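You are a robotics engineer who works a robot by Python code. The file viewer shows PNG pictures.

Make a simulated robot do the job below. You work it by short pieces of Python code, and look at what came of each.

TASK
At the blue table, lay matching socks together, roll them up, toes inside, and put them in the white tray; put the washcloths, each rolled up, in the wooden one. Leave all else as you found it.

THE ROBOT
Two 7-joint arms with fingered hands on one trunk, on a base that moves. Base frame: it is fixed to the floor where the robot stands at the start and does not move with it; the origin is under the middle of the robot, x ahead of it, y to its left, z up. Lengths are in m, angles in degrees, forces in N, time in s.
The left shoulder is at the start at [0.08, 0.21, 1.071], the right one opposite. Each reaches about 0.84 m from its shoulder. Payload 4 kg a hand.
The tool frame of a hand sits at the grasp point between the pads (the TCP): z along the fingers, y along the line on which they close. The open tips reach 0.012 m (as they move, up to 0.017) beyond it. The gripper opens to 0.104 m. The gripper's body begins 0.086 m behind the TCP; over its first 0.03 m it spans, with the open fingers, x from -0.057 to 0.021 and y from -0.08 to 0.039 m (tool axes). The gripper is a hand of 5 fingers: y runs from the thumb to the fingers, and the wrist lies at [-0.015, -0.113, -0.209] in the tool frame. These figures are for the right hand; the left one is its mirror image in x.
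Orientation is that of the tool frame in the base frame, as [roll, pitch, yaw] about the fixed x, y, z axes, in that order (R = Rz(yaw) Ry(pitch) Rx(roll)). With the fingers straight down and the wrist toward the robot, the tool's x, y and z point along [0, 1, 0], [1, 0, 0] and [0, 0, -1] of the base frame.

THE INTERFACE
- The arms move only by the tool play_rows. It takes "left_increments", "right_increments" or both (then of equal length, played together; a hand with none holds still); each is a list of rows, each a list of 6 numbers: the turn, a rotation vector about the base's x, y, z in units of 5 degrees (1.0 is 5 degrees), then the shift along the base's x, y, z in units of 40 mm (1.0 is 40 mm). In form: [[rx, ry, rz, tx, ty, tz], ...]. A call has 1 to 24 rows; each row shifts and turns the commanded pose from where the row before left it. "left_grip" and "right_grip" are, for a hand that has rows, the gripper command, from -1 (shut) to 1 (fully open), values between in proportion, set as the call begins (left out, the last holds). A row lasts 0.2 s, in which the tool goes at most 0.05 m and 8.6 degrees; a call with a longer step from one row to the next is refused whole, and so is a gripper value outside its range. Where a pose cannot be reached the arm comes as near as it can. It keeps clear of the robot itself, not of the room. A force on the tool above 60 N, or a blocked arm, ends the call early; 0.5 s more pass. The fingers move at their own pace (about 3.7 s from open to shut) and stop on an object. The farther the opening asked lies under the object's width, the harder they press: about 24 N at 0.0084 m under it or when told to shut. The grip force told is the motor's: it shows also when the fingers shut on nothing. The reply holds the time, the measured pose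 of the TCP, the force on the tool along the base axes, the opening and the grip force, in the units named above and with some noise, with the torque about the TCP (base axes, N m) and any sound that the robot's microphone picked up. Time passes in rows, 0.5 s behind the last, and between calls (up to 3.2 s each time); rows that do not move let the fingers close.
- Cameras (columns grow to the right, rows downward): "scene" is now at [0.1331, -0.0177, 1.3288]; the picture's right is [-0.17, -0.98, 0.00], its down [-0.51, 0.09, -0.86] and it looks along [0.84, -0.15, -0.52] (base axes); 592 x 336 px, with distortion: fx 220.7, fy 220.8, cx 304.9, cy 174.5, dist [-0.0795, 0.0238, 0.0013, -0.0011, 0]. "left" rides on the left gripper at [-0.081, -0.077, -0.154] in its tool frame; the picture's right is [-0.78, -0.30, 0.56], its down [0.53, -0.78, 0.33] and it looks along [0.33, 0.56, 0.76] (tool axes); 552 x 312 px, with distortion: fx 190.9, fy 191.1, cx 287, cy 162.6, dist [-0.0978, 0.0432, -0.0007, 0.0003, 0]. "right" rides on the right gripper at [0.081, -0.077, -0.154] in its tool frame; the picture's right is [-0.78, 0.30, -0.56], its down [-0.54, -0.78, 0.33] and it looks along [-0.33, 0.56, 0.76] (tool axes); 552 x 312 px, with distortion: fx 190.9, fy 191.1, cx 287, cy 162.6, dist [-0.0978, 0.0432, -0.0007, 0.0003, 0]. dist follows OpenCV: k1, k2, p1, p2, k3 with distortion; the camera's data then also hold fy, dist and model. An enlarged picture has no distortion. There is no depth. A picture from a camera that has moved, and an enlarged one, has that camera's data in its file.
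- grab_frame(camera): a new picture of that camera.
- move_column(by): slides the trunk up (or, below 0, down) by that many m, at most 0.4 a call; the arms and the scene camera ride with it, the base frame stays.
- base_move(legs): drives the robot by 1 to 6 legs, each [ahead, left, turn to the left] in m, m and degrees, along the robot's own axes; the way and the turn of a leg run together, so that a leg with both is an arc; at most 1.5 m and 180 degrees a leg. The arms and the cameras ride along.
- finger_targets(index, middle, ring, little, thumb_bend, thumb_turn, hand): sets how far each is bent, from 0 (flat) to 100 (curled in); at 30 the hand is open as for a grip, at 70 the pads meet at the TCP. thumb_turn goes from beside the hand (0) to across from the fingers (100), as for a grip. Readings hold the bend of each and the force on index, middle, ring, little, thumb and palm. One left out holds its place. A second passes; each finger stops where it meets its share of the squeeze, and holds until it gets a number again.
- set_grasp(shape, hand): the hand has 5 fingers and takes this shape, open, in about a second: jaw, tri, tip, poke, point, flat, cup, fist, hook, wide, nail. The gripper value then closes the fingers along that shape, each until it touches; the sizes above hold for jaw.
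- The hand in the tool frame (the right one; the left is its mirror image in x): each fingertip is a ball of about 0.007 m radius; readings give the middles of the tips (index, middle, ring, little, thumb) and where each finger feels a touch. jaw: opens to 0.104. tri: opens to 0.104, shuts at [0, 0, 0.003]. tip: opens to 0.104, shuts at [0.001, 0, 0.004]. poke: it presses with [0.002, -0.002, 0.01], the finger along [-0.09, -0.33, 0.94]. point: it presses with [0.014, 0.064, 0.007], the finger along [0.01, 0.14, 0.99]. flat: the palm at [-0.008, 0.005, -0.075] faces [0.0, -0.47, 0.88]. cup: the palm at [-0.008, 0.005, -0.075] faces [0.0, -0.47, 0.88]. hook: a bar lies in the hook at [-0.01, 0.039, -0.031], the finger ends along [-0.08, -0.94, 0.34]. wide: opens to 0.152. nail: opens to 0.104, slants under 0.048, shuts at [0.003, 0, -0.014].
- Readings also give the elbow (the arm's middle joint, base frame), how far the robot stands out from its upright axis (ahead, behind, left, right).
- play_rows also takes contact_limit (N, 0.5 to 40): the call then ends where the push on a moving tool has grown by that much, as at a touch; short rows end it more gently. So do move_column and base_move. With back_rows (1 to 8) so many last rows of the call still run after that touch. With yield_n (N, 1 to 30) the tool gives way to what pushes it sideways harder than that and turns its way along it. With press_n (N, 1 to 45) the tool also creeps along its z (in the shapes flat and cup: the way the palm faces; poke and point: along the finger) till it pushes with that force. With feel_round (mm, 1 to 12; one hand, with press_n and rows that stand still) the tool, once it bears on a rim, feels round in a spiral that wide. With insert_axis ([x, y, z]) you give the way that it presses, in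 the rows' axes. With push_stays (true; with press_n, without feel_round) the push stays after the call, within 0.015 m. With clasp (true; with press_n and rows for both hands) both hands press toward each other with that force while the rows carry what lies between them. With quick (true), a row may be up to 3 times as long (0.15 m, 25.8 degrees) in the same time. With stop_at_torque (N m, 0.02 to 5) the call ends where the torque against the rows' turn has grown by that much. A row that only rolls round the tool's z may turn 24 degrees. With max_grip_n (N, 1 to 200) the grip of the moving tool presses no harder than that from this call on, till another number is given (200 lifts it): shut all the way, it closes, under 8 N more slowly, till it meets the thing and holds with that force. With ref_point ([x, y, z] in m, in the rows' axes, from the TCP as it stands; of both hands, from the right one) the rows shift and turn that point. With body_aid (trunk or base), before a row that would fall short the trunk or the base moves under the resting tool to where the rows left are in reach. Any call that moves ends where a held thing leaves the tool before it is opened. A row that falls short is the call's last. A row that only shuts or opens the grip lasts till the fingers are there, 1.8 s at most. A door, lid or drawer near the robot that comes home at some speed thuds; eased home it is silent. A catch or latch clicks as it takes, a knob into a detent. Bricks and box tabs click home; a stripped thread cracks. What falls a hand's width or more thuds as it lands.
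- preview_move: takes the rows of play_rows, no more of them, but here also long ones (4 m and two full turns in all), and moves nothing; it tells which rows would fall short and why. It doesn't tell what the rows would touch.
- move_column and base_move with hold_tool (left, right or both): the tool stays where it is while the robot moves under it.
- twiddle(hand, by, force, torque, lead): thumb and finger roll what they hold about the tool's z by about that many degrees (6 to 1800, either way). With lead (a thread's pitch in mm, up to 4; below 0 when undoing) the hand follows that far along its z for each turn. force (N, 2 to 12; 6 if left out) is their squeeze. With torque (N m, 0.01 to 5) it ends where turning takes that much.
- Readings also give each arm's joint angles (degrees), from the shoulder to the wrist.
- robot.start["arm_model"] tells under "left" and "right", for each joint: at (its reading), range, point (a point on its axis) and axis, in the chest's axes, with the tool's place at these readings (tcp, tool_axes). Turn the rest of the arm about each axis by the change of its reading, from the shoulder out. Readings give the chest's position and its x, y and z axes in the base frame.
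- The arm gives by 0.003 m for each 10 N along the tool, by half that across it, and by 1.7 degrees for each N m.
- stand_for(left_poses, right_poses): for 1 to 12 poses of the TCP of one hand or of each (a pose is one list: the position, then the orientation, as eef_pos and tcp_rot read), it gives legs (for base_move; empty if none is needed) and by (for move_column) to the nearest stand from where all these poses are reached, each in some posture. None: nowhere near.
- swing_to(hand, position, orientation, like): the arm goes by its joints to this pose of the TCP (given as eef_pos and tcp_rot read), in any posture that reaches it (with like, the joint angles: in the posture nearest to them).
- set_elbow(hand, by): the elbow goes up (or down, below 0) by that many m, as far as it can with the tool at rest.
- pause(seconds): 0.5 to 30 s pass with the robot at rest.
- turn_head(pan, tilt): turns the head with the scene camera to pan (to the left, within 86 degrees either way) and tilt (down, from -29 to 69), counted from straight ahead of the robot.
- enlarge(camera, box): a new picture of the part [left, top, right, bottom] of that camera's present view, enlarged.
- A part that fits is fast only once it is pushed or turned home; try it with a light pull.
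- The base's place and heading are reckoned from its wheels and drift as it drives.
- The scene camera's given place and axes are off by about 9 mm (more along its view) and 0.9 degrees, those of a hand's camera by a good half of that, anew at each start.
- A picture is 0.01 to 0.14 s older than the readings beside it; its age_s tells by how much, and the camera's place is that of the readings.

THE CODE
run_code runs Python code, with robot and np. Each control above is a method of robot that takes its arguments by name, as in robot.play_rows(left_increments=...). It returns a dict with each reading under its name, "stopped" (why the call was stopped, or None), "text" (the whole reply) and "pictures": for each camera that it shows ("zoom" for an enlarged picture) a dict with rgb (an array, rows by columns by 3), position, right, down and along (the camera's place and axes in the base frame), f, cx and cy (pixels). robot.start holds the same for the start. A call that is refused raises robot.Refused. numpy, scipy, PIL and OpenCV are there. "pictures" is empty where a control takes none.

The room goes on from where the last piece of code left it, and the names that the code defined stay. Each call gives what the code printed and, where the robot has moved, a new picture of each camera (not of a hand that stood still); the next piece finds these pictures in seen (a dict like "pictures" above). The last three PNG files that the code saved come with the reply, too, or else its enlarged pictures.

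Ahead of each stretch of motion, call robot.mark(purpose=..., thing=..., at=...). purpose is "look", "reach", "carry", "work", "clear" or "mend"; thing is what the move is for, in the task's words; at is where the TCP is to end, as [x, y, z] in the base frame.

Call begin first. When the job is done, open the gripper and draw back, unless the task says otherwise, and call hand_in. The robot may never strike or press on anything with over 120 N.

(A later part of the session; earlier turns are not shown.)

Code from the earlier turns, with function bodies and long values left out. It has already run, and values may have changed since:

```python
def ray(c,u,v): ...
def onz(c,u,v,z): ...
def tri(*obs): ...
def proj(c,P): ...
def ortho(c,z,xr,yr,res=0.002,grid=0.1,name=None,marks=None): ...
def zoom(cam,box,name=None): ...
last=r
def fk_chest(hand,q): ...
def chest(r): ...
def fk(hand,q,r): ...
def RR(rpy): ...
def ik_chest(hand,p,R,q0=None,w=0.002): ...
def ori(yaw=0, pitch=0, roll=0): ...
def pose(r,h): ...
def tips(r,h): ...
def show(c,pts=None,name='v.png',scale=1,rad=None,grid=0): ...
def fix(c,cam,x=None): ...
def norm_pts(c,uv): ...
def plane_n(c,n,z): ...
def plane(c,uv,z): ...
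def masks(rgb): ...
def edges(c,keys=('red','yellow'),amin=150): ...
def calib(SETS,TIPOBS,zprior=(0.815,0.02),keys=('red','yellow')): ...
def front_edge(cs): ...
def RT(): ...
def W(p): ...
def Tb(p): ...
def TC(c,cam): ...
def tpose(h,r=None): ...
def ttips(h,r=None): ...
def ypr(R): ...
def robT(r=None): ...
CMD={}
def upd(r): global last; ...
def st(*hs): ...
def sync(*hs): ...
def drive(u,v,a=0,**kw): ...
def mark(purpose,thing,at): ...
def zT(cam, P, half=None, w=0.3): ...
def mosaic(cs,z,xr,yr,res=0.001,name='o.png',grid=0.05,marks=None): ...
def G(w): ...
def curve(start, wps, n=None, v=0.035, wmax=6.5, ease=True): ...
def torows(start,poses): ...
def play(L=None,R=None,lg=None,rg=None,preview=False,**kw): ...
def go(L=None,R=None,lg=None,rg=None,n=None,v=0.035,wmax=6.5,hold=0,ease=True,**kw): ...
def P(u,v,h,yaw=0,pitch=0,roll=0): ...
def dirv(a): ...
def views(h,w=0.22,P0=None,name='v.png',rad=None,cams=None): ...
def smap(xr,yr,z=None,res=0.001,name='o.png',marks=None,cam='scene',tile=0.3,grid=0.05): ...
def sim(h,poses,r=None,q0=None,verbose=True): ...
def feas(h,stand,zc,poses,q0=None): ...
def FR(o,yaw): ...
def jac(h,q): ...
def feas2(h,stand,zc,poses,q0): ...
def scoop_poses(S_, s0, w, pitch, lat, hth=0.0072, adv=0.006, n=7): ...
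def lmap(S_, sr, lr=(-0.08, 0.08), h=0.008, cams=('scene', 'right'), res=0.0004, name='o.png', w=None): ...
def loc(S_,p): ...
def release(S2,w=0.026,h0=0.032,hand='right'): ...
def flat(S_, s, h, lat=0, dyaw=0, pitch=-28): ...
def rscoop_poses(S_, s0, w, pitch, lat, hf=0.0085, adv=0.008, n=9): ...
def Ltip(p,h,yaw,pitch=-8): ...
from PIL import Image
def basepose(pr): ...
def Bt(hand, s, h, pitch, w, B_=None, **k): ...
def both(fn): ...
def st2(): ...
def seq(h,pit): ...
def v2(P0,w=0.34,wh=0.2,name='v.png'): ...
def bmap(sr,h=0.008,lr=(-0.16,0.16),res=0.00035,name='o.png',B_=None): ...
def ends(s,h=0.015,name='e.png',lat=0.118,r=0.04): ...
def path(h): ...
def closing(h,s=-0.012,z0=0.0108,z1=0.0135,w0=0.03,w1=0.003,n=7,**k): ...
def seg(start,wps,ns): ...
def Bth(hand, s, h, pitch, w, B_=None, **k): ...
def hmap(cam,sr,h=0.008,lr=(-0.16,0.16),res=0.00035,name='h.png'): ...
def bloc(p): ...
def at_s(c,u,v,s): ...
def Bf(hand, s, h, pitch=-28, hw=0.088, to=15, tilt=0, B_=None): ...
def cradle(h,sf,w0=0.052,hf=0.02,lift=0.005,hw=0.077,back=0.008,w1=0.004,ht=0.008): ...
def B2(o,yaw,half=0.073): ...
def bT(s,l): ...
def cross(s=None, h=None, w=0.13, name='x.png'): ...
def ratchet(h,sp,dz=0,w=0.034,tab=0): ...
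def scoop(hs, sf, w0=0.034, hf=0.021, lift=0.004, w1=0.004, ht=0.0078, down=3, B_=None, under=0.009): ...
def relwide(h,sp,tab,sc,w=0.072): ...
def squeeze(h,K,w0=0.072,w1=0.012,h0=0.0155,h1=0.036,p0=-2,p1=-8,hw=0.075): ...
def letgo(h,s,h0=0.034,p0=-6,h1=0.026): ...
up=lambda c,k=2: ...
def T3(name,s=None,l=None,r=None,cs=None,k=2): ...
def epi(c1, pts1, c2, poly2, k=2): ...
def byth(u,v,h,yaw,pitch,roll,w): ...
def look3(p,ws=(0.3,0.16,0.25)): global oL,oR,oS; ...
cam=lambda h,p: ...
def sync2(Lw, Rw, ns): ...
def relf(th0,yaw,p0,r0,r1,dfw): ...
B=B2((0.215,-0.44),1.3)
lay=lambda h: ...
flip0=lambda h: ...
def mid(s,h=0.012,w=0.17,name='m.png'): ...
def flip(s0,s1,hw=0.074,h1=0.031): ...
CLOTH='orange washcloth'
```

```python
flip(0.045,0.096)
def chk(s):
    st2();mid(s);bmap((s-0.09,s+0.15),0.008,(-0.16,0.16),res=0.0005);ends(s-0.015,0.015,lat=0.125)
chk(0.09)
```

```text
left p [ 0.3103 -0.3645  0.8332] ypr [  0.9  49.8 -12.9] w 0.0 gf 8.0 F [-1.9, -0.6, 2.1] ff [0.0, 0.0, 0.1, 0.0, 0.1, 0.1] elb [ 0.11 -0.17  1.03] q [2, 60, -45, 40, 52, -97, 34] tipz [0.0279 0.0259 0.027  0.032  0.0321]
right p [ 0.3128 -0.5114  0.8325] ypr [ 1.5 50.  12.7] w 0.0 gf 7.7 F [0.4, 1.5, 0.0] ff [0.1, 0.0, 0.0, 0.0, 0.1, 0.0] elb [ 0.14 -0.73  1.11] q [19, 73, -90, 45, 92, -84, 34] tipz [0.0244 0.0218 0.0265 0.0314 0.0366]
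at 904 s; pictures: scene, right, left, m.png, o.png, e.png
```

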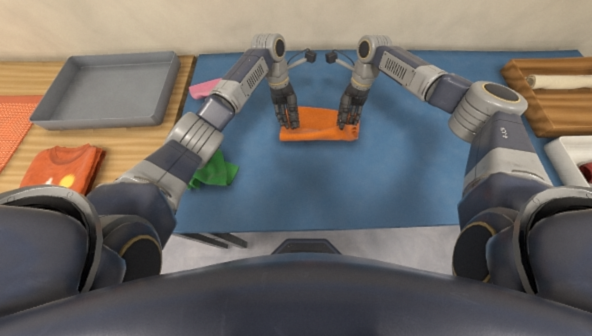

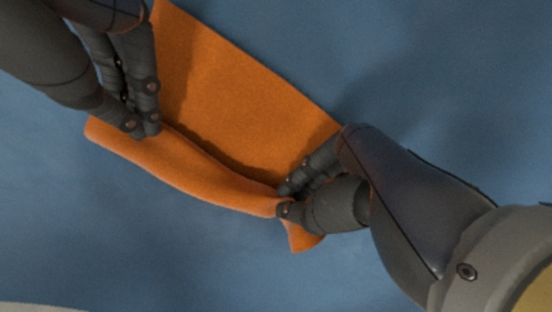

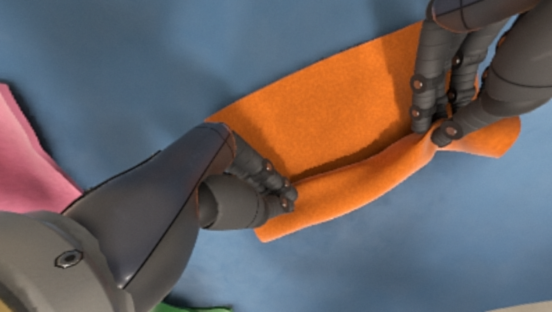

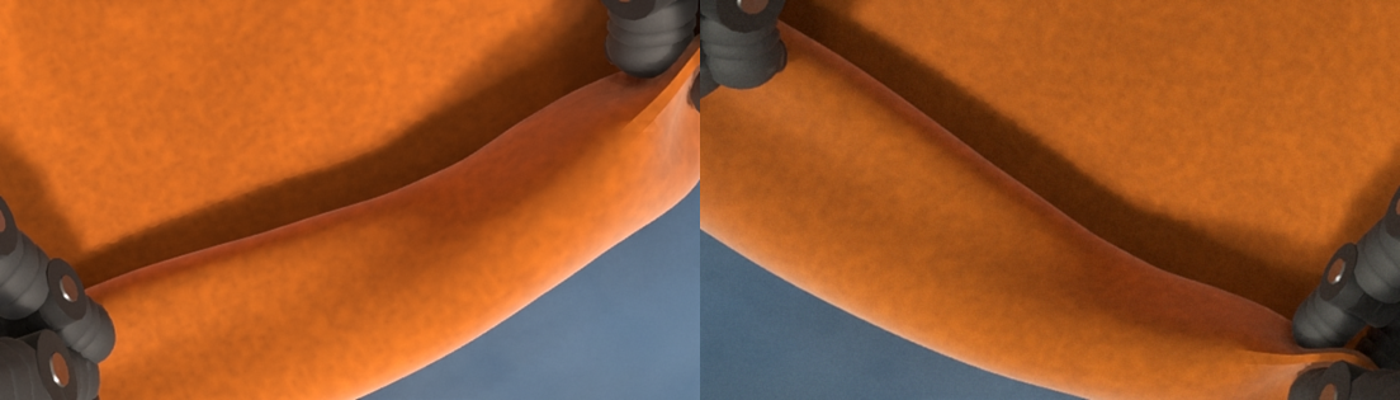

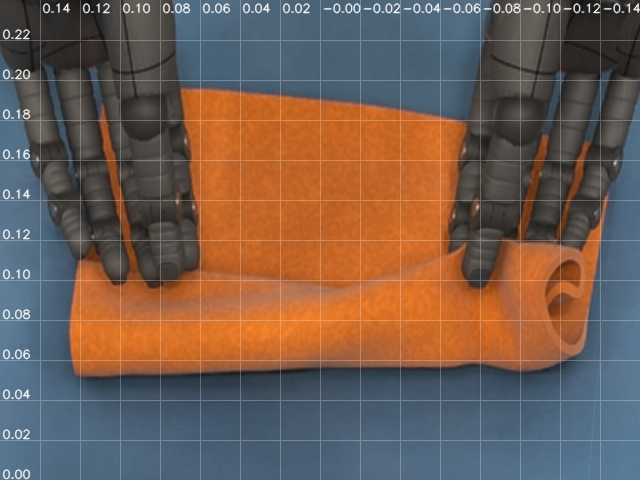

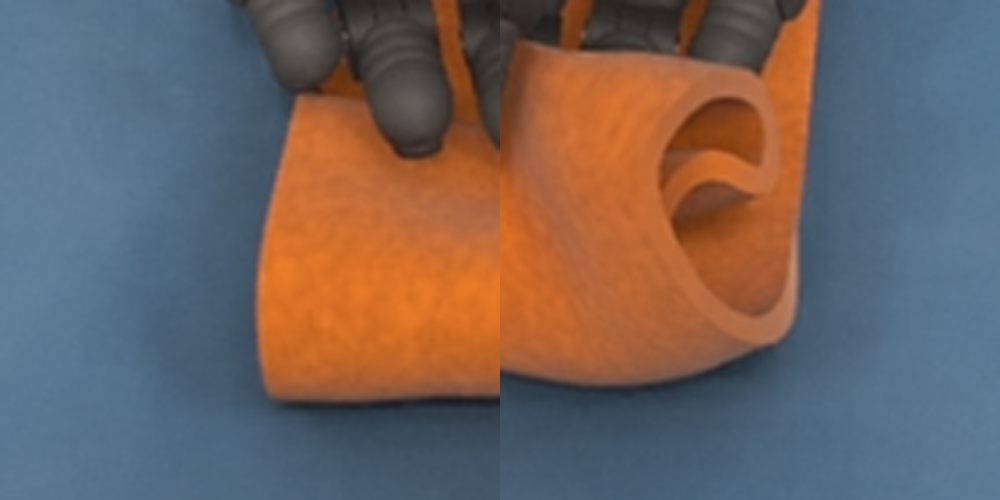

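```python
cross(0.085,0.018,w=0.14)
print([bloc(p) for p in ttips('left')]);print([bloc(p) for p in ttips('right')])
hmap('left',(0.02,0.14),0.015);a=np.array(Image.open('h.png'));hmap('right',(0.02,0.14),0.015);b=np.array(Image.open('h.png'))
Image.fromarray(np.vstack([a,b])).save('h.png')
```

```text
[array([0.0958, 0.0656, 0.0279]), array([0.0918, 0.0825, 0.0259]), array([0.0928, 0.1011, 0.027 ]), array([0.1   , 0.1168, 0.032 ]), array([0.0905, 0.0732, 0.0321])]
[array([ 0.0965, -0.0667,  0.0244]), array([ 0.093 , -0.0837,  0.0218]), array([ 0.0918, -0.1009,  0.0265]), array([ 0.0986, -0.118 ,  0.0314]), array([ 0.0866, -0.0722,  0.0366])]
at 916 s; pictures: x.png, h.png
```

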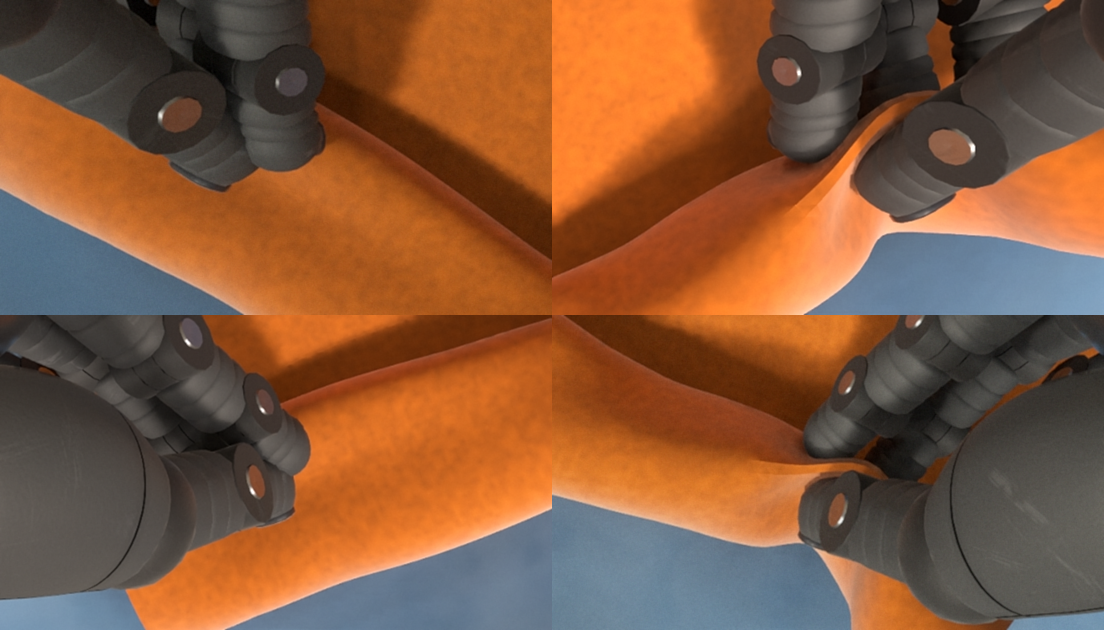

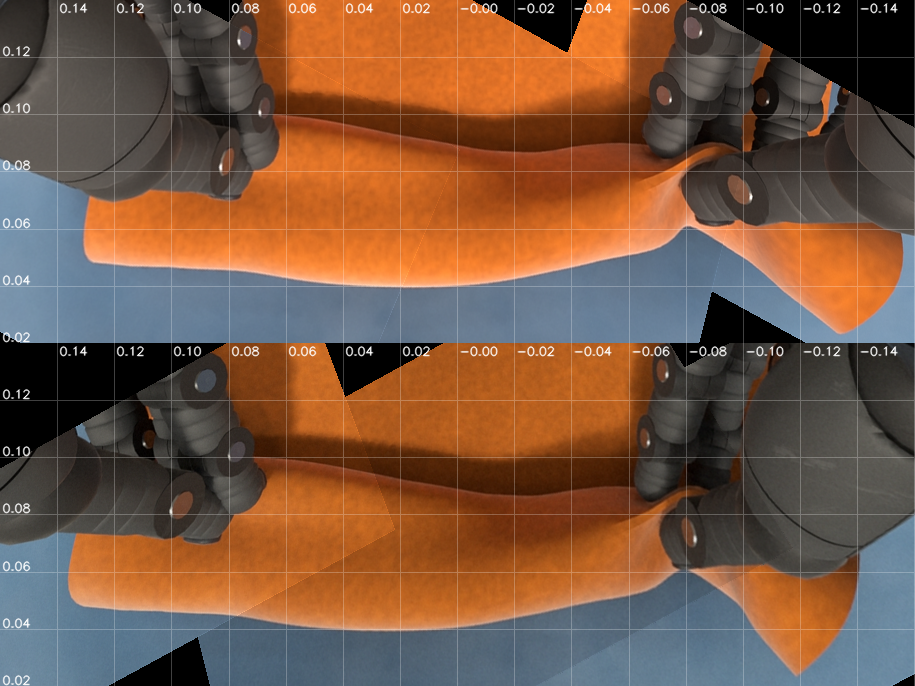

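```python
mark('mend','orange washcloth',B('left',0.06,0.03)[0])
rows=[Bt('left',s,z,p,w) for s,z,p,w in [(0.094,0.029,47,0.005),(0.095,0.032,40,0.011),(0.095,0.036,32,0.016),(0.094,0.039,24,0.022),(0.092,0.041,16,0.028),(0.09,0.041,8,0.033),(0.088,0.039,0,0.038),(0.086,0.035,-7,0.04)]]
play(L=rows,lg=G(0.04))
st2();hmap('left',(0.02,0.14),0.012);cross(0.07,0.015,w=0.14)
```

```text
left p [ 0.2732 -0.366   0.8382] ypr [-8.5 -7.1 -5.6] w 0.0407 gf 0.0 F [0.0, -0.5, 0.9] ff [0.0, 0.1, 0.0, 0.0, 0.1, 0.0] elb [-0.07 -0.13  0.91] q [37, 20, -72, 104, 2, -68, 33] tipz [0.0361 0.0344 0.0367 0.0472 0.0304]
right p [ 0.313  -0.5116  0.8324] ypr [ 1.4 49.9 12.6] w 0.0 gf 8.1 F [0.4, 1.6, 0.5] ff [0.0, 0.0, 0.0, 0.0, 0.0, 0.0] elb [ 0.14 -0.73  1.11] q [19, 73, -90, 45, 92, -84, 34] tipz [0.0243 0.0217 0.0264 0.0313 0.0364]
at 919 s; pictures: scene, left, h.png, x.png
```

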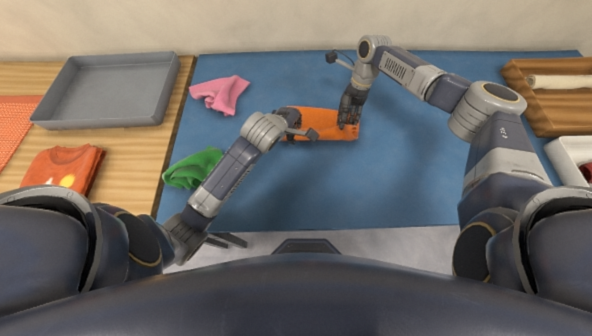

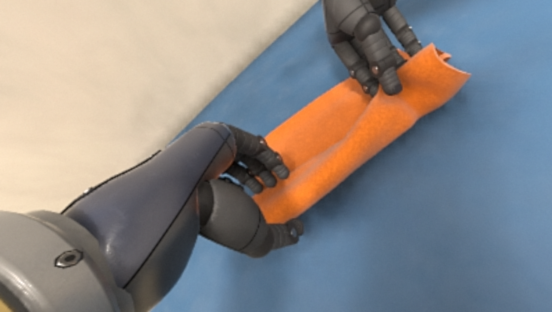

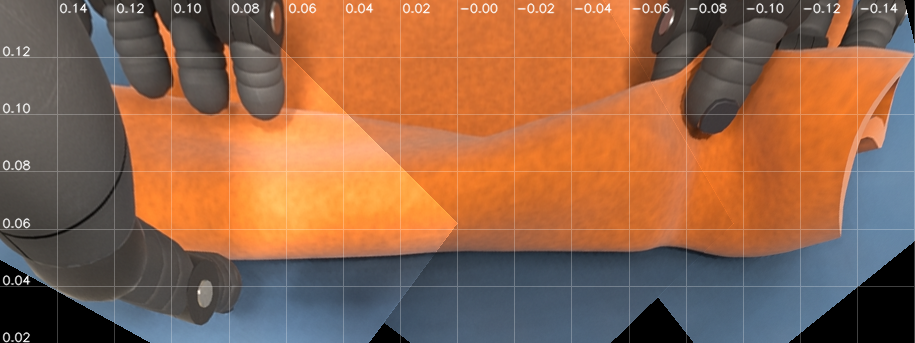

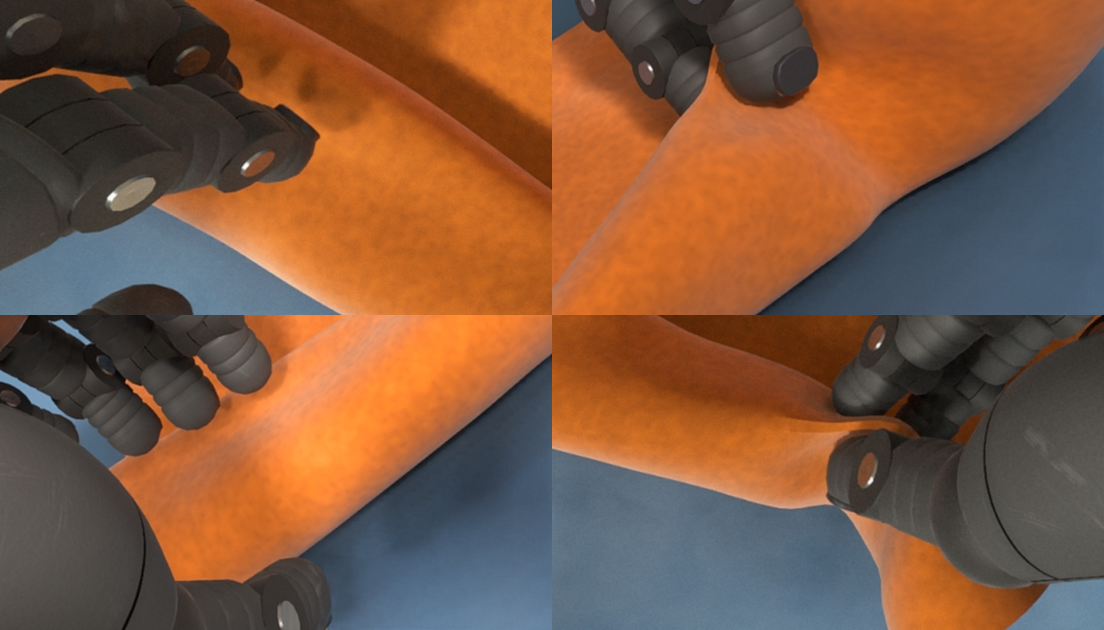

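```python
scoop(['left'],{'left':0.086},w0=0.04,hf=0.018,lift=0.003,under=0.007,ht=0.0076)
st2();cross(0.075,0.018,w=0.14)
```

```text
left p [ 0.2875 -0.3664  0.823 ] ypr [ -9.4 -21.2  -2.8] w 0.0 gf 0.0 F [-1.5, -1.7, -0.5] ff [0.0, 0.1, 0.1, 0.1, 0.0, 0.1] elb [-0.16 -0.2   0.9 ] q [54, -1, -78, 102, -14, -44, 18] tipz [0.019  0.0169 0.0188 0.0306 0.0123]
right p [ 0.3126 -0.5117  0.8326] ypr [ 1.3 49.9 12.6] w 0.0 gf 8.0 F [0.5, 1.2, 0.8] ff [0.1, 0.0, 0.1, 0.1, 0.1, 0.0] elb [ 0.14 -0.73  1.11] q [19, 73, -90, 45, 92, -84, 34] tipz [0.0245 0.0219 0.0266 0.0315 0.0366]
at 923 s; pictures: scene, left, x.png
```

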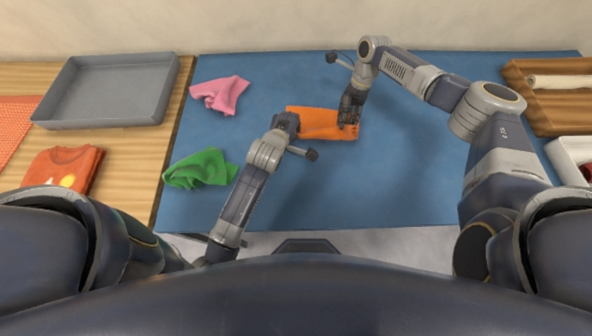

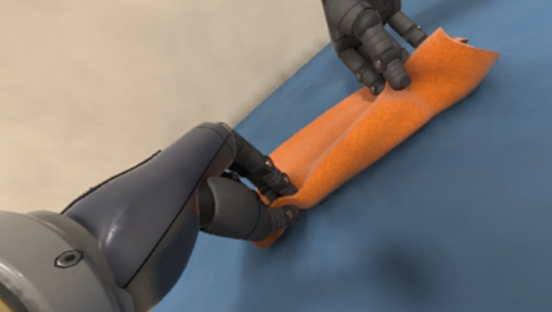

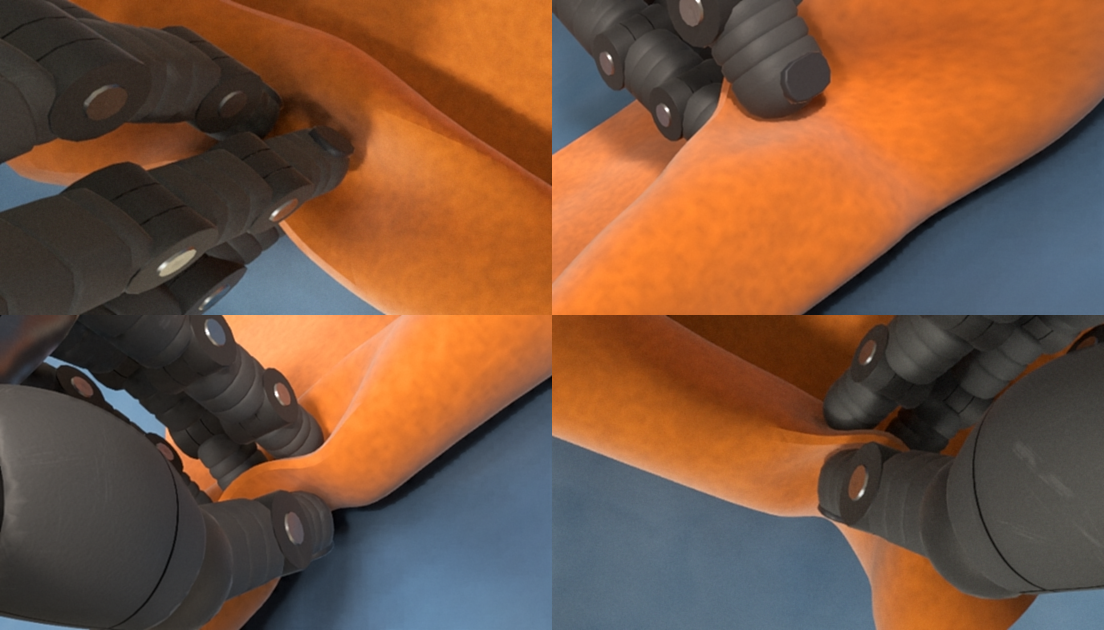

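```python
s0,s1=0.06,0.099;d=s1-s0;h='left'
way=[B(h,s0+0.004,0.036,-4,hw=0.074),B(h,s0+0.19*d,0.045,18,hw=0.074),B(h,s0+0.55*d,0.044,37,hw=0.074),B(h,s0+0.85*d,0.037,47,hw=0.074),B(h,s1,0.031,50,hw=0.074)]
mark('work',CLOTH,way[-1][0])
k=sync2(way,[CMD['right']]*5,[4,3,3,2,2]);play(L=[CMD['left']]+k['L'])
chk(0.09)
```

```text
left p [ 0.3131 -0.3647  0.8327] ypr [  1.2  49.8 -12.6] w 0.0 gf 7.8 F [-1.2, 1.2, 0.9] ff [0.0, 0.0, 0.0, 0.0, 0.0, 0.0] elb [ 0.12 -0.17  1.04] q [2, 60, -45, 38, 52, -96, 33] tipz [0.0252 0.0243 0.0264 0.0303 0.0381]
right p [ 0.3127 -0.5117  0.8326] ypr [ 1.3 49.9 12.6] w 0.0 gf 7.6 F [1.2, 1.2, 0.6] ff [0.0, 0.1, 0.0, 0.1, 0.0, 0.1] elb [ 0.14 -0.73  1.11] q [19, 73, -90, 46, 92, -84, 34] tipz [0.0245 0.0219 0.0266 0.0315 0.0366]
at 927 s; pictures: scene, left, m.png, o.png, e.png
```

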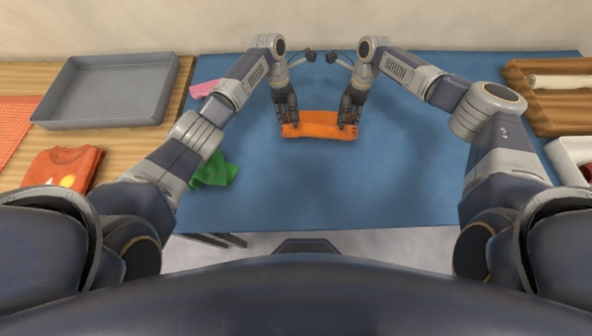

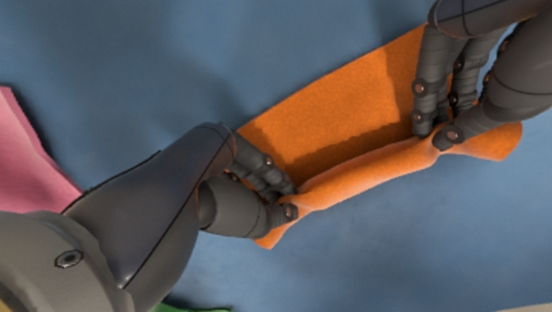

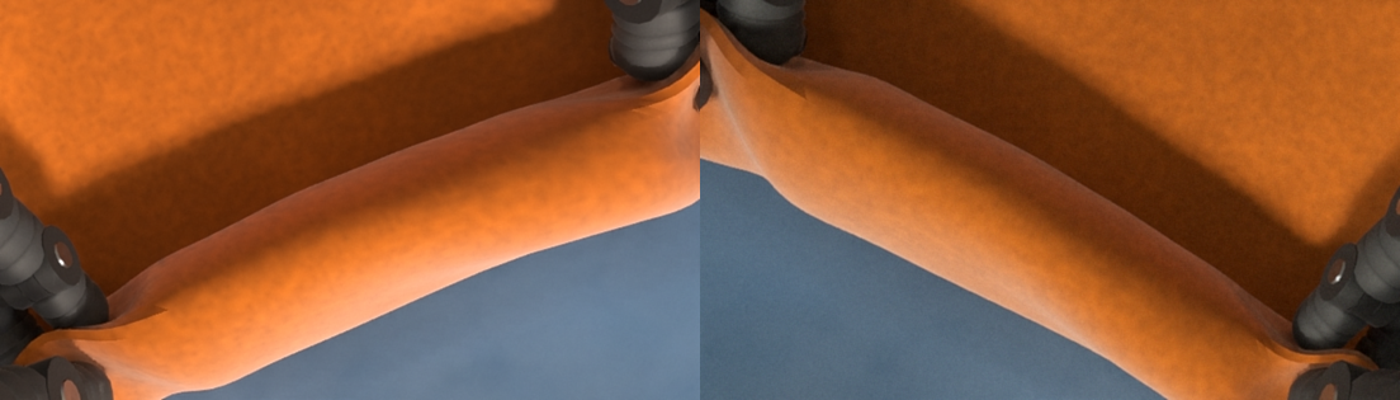

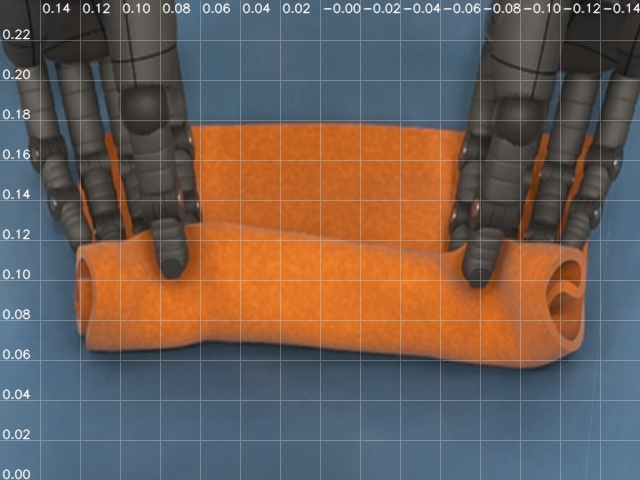

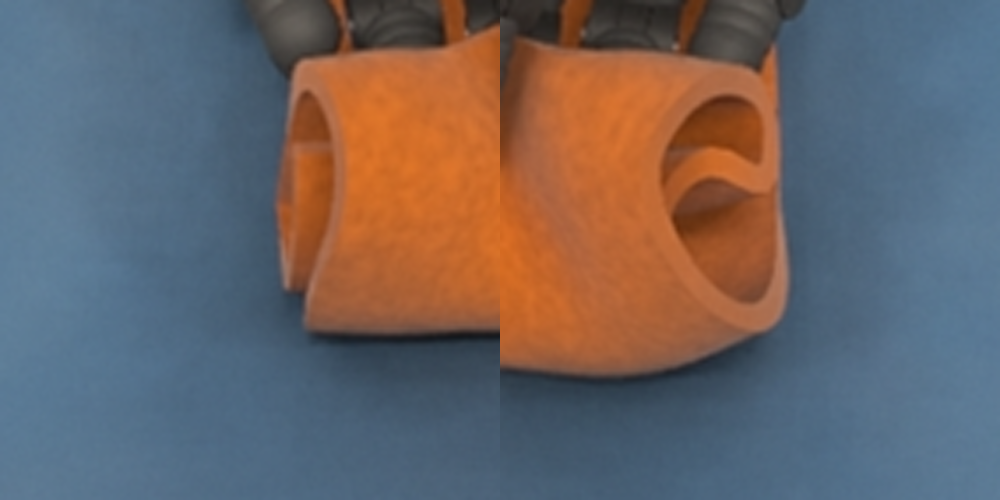

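```python
mark('work',CLOTH,B('left',0.055,0.04)[0])
go(L=[B('left',0.086,0.0295,51,hw=0.074)],R=[B('right',0.086,0.0295,51,hw=0.074)],n=3)
ratchet('left',0.086,dz=0.004,tab=0.012,w=0.038)
def chk2(h,s):
    st2();bmap((s-0.06,s+0.12),0.008,(-0.16,0.16),res=0.0004);hmap(h,(s-0.05,s+0.07),0.012);cross(s,0.018,w=0.14)
chk2('left',0.07)
```

```text
left p [ 0.2608 -0.3671  0.8459] ypr [-8.6 -8.9 -5.3] w 0.0386 gf 0.1 F [-0.7, -1.0, 0.2] ff [0.0, 0.0, 0.0, 0.0, 0.0, 0.0] elb [-0.08 -0.13  0.91] q [42, 18, -78, 108, -1, -68, 34] tipz [0.0454 0.0428 0.0452 0.0556 0.0369]
right p [ 0.3031 -0.5122  0.8311] ypr [ 1.4 50.7 12.5] w 0.0 gf 8.1 F [0.1, 0.6, 1.3] ff [0.0, 0.0, 0.0, 0.0, 0.0, 0.0] elb [ 0.14 -0.74  1.11] q [21, 73, -92, 48, 93, -84, 35] tipz [0.023  0.0205 0.0252 0.03   0.0353]
at 930 s; pictures: scene, right, left, o.png, h.png, x.png
```

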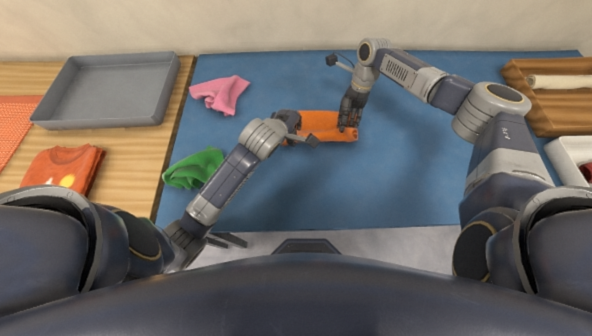

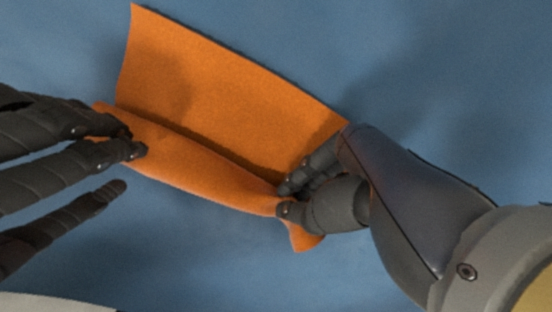

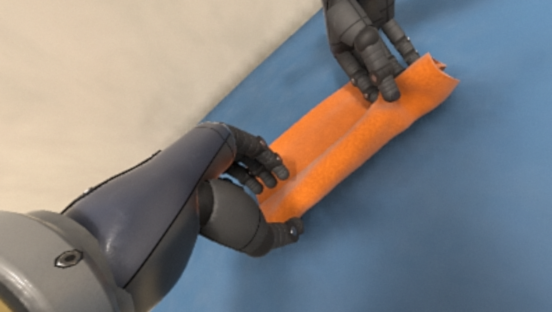

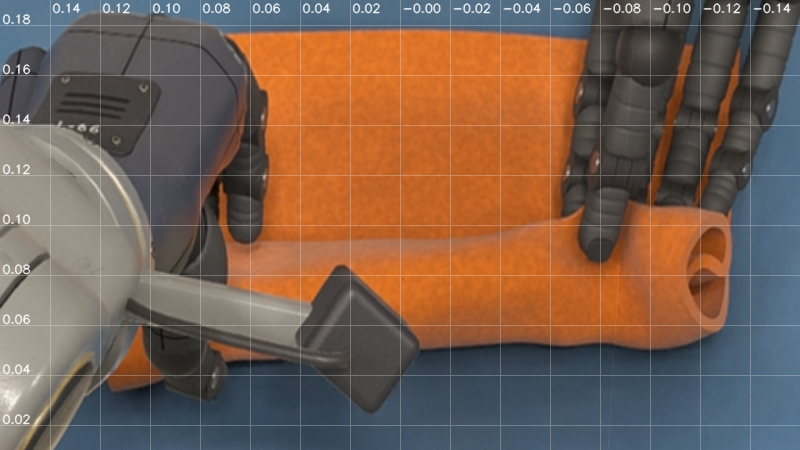

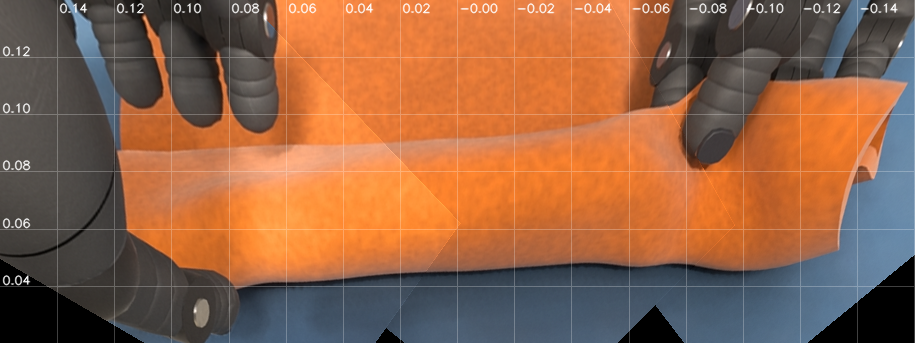

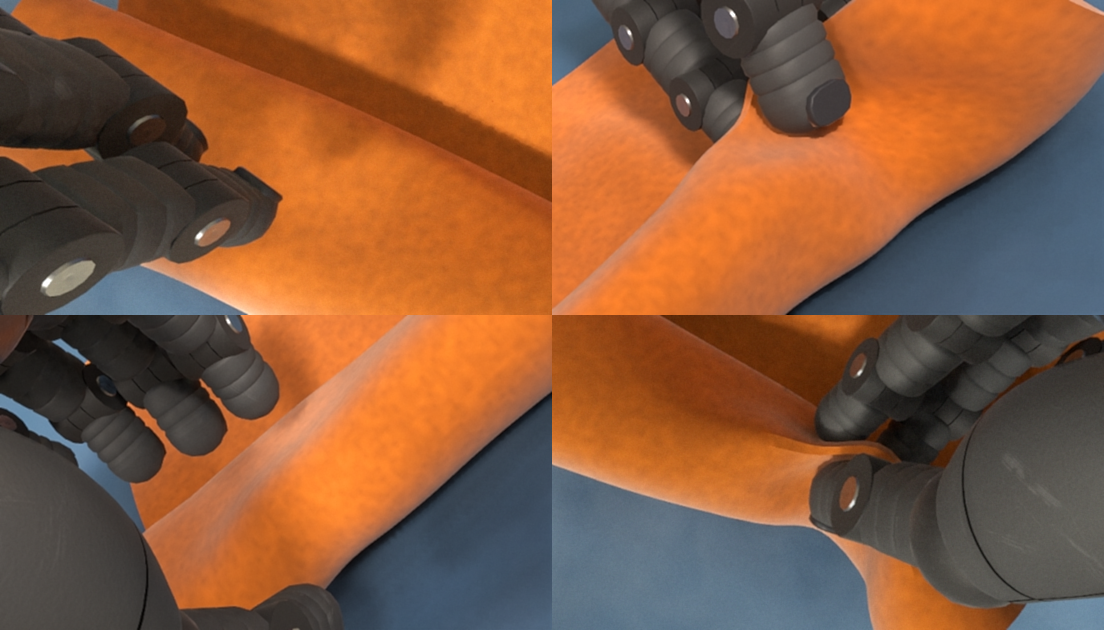

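```python
scoop(['left'],{'left':0.074},w0=0.038,hf=0.018,lift=0.003,under=0.007,ht=0.0076)
st2();cross(0.06,0.018,w=0.14,name='x0.png')
```

```text
left p [ 0.2752 -0.3667  0.8243] ypr [ -9.3 -21.3  -2.9] w 0.0 gf 8.5 F [-0.7, -0.7, 0.0] ff [0.0, 0.0, 0.0, 0.1, 0.0, 0.0] elb [-0.13 -0.14  0.91] q [72, 12, -107, 104, -17, -48, 36] tipz [0.0198 0.0184 0.0203 0.0318 0.0133]
right p [ 0.3024 -0.512   0.8315] ypr [ 1.4 50.7 12.7] w 0.0 gf 8.4 F [0.3, 0.6, 1.4] ff [0.0, 0.1, 0.0, 0.0, 0.0, 0.0] elb [ 0.14 -0.74  1.11] q [21, 73, -92, 48, 93, -84, 35] tipz [0.0234 0.0209 0.0255 0.0303 0.0357]
at 934 s; pictures: scene, left, x0.png
```

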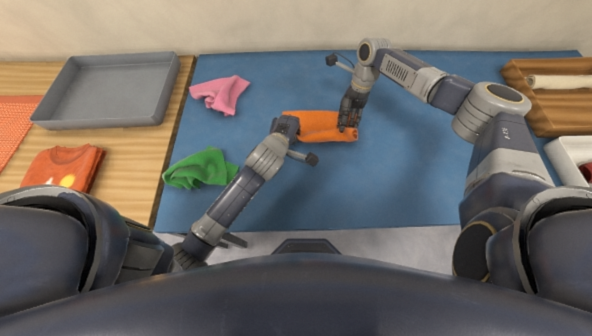

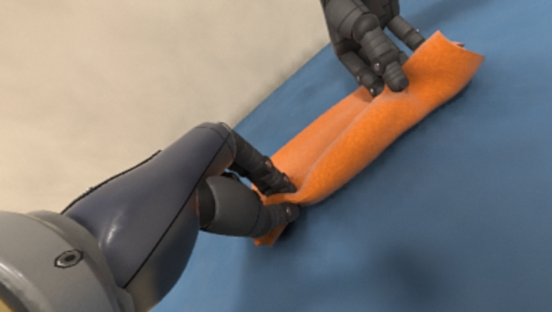

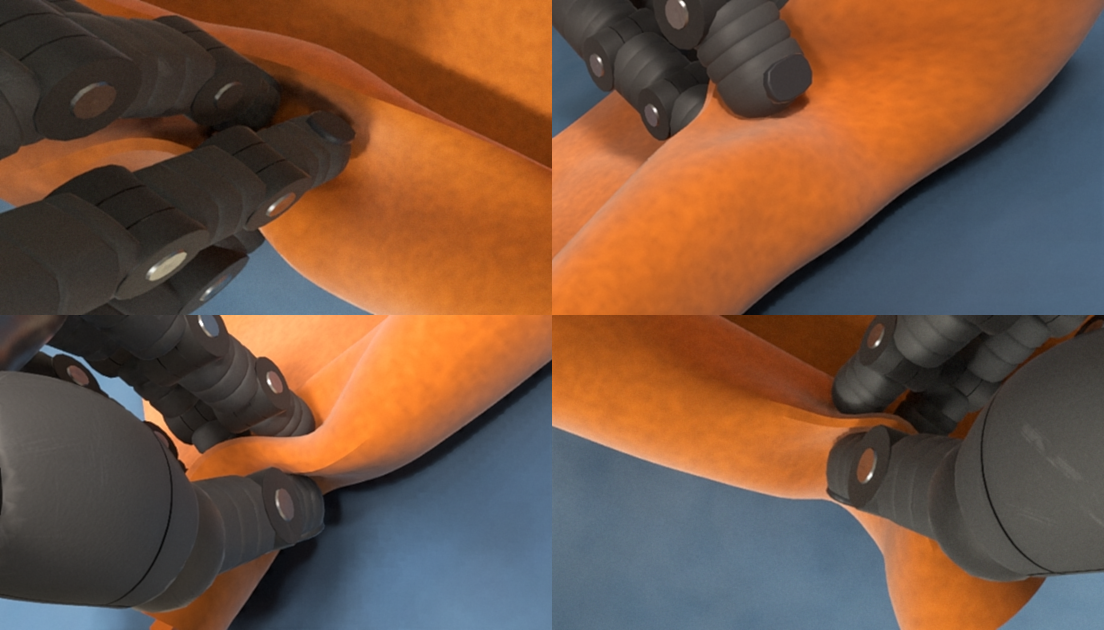

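```python
mark('work',CLOTH,B('right',0.055,0.04)[0])
ratchet('right',0.087,dz=0.004,tab=0.012,w=0.038)
chk2('right',0.06)
```

```text
left p [ 0.2752 -0.3666  0.8238] ypr [ -9.3 -21.3  -2.9] w 0.0 gf 8.0 F [-0.9, -0.9, 0.8] ff [0.0, 0.0, 0.0, 0.0, 0.0, 0.0] elb [-0.13 -0.14  0.91] q [71, 11, -107, 104, -17, -48, 36] tipz [0.0199 0.0192 0.0198 0.0313 0.0133]
right p [ 0.2629 -0.5113  0.8451] ypr [11.5 -8.9  5.7] w 0.0367 gf 0.0 F [-2.0, -0.5, -0.4] ff [0.0, 0.1, 0.0, 0.0, 0.0, 0.0] elb [ 0.02 -0.85  1.07] q [55, 64, -114, 112, 14, -54, 74] tipz [0.0437 0.0422 0.045  0.0557 0.0359]
at 936 s; pictures: scene, right, o.png, h.png, x.png
```

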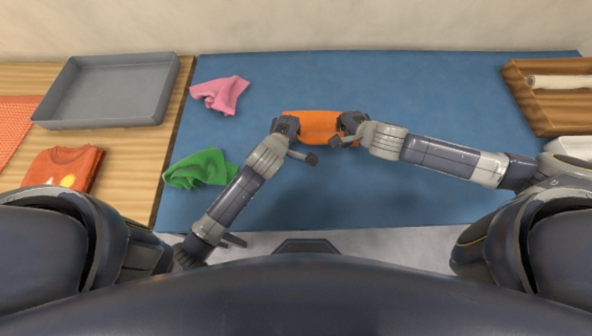

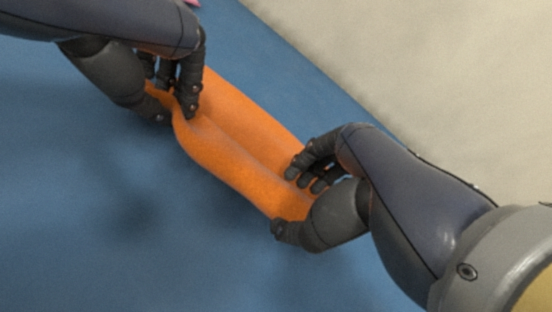

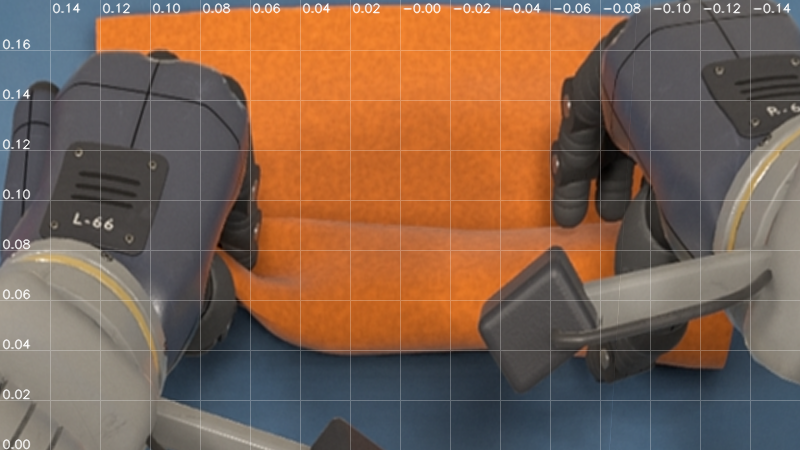

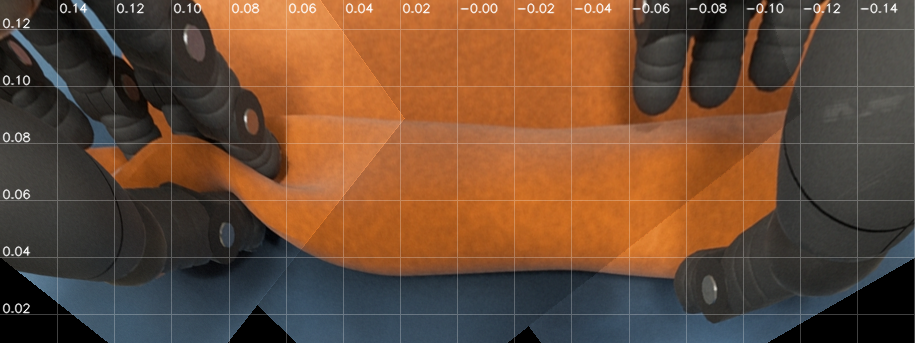

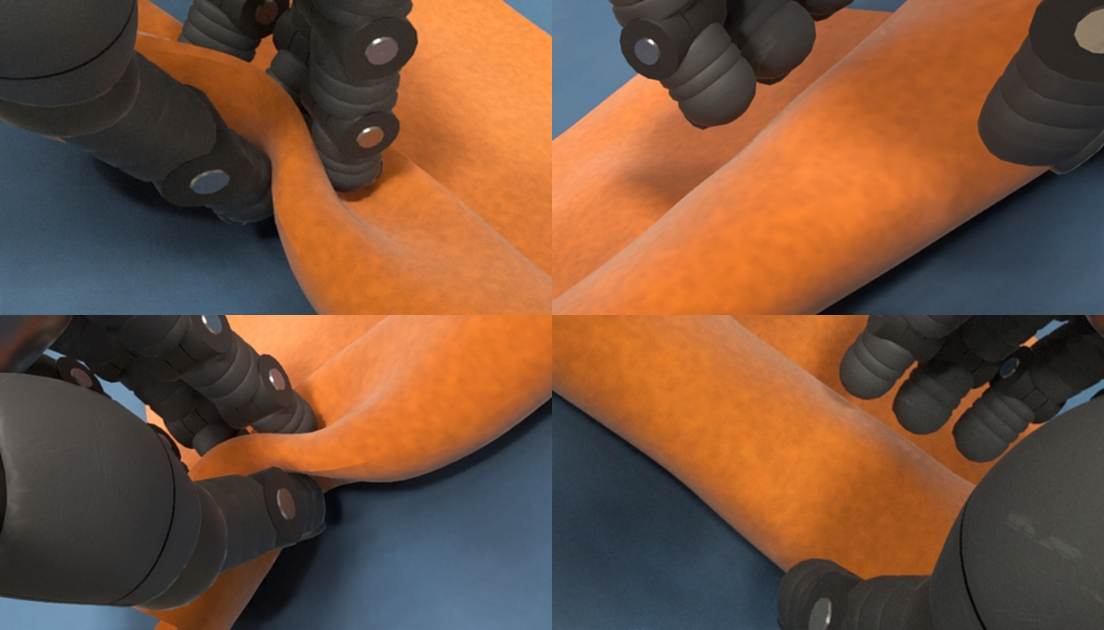

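```python
scoop(['right'],{'right':0.072},w0=0.037,hf=0.018,lift=0.003,under=0.007,ht=0.0083)
st2();cross(0.06,0.018,w=0.14,name='x0.png')
```

```text
left p [ 0.275  -0.3665  0.8241] ypr [ -9.3 -21.3  -2.9] w 0.0 gf 8.1 F [-0.9, -1.2, 0.7] ff [0.1, 0.0, 0.0, 0.1, 0.0, 0.0] elb [-0.13 -0.14  0.9 ] q [71, 11, -107, 104, -17, -48, 36] tipz [0.0202 0.0195 0.0201 0.0316 0.0136]
right p [ 0.2753 -0.5118  0.823 ] ypr [ 12.3 -21.5   3.1] w 0.0 gf 2.7 F [-1.0, 1.2, 1.8] ff [0.0, 0.0, 0.0, 0.0, 0.1, 0.0] elb [-0.02 -0.85  1.02] q [63, 52, -122, 108, -15, -48, 81] tipz [0.0193 0.0167 0.0199 0.0313 0.0109]
at 939 s; pictures: scene, right, x0.png
```

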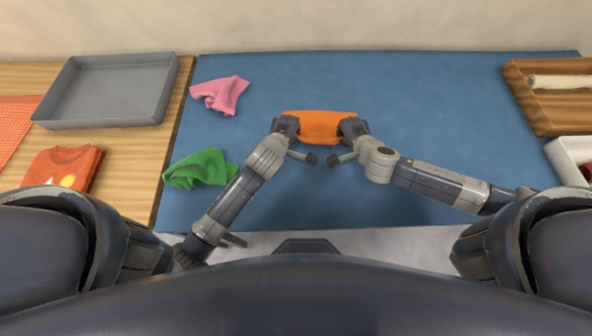

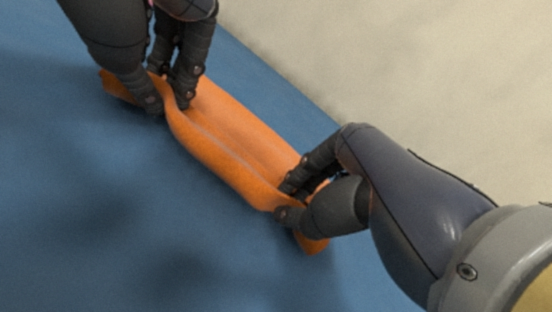

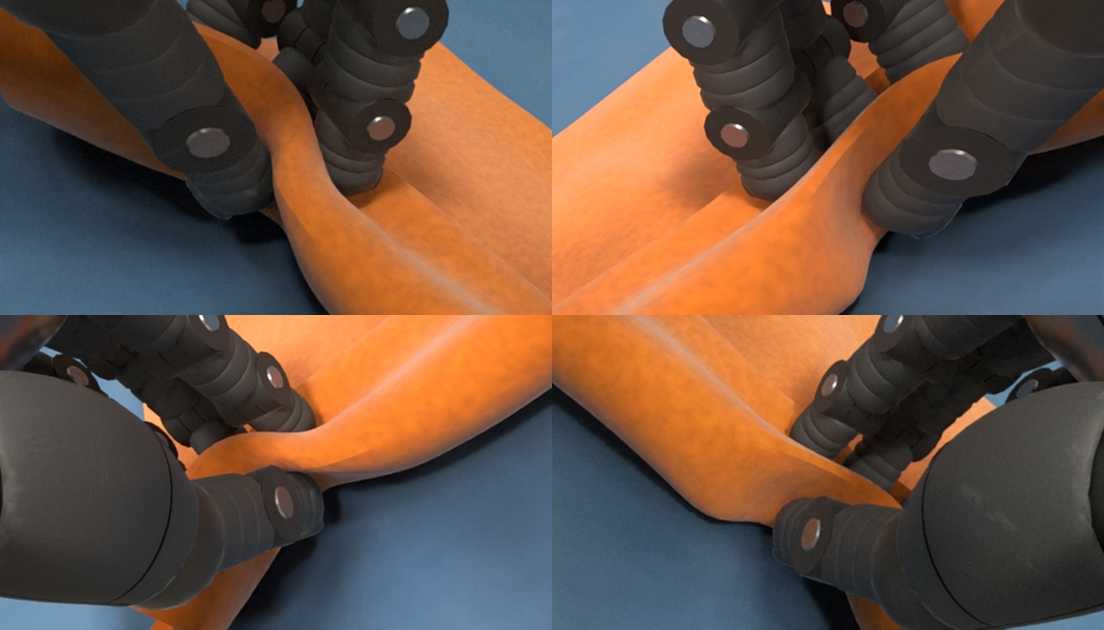

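```python
def flip(sa,s0,s1,hw=0.074,h1=0.031,top=0.046):
    d=s1-s0
    way=lambda h:[B(h,(sa+2*s0)/3,top-0.008,-3,hw=hw),B(h,s0+0.08*d,top,20,hw=hw),B(h,s0+0.45*d,top-0.001,39,hw=hw),B(h,s0+0.82*d,0.038,48,hw=hw),B(h,s1,h1,50,hw=hw)]
    mark('work',CLOTH,B('right',s1,h1)[0])
    k=sync2(way('left'),way('right'),[4,4,3,3,2])
    return play(**k)
t0=last['clock'];flip(0.06,0.045,0.11);print(last['clock']-t0)
chk(0.10)
```

```text
3.699999999999932
left p [ 0.3247 -0.3644  0.8334] ypr [  1.1  49.9 -12.8] w 0.0 gf 7.9 F [-2.2, -0.8, 3.3] ff [0.1, 0.0, 0.0, 0.0, 0.1, 0.0] elb [ 0.13 -0.18  1.05] q [0, 63, -47, 33, 55, -94, 32] tipz [0.0245 0.0243 0.0272 0.0312 0.0383]
right p [ 0.3269 -0.5115  0.8324] ypr [ 1.3 50.  12.4] w 0.0 gf 8.4 F [-0.7, -0.1, 1.9] ff [0.0, 0.1, 0.1, 0.1, 0.0, 0.0] elb [ 0.15 -0.72  1.12] q [16, 74, -92, 39, 96, -84, 31] tipz [0.0244 0.0219 0.0264 0.0302 0.0378]
at 943 s; pictures: scene, right, left, m.png, o.png, e.png
```

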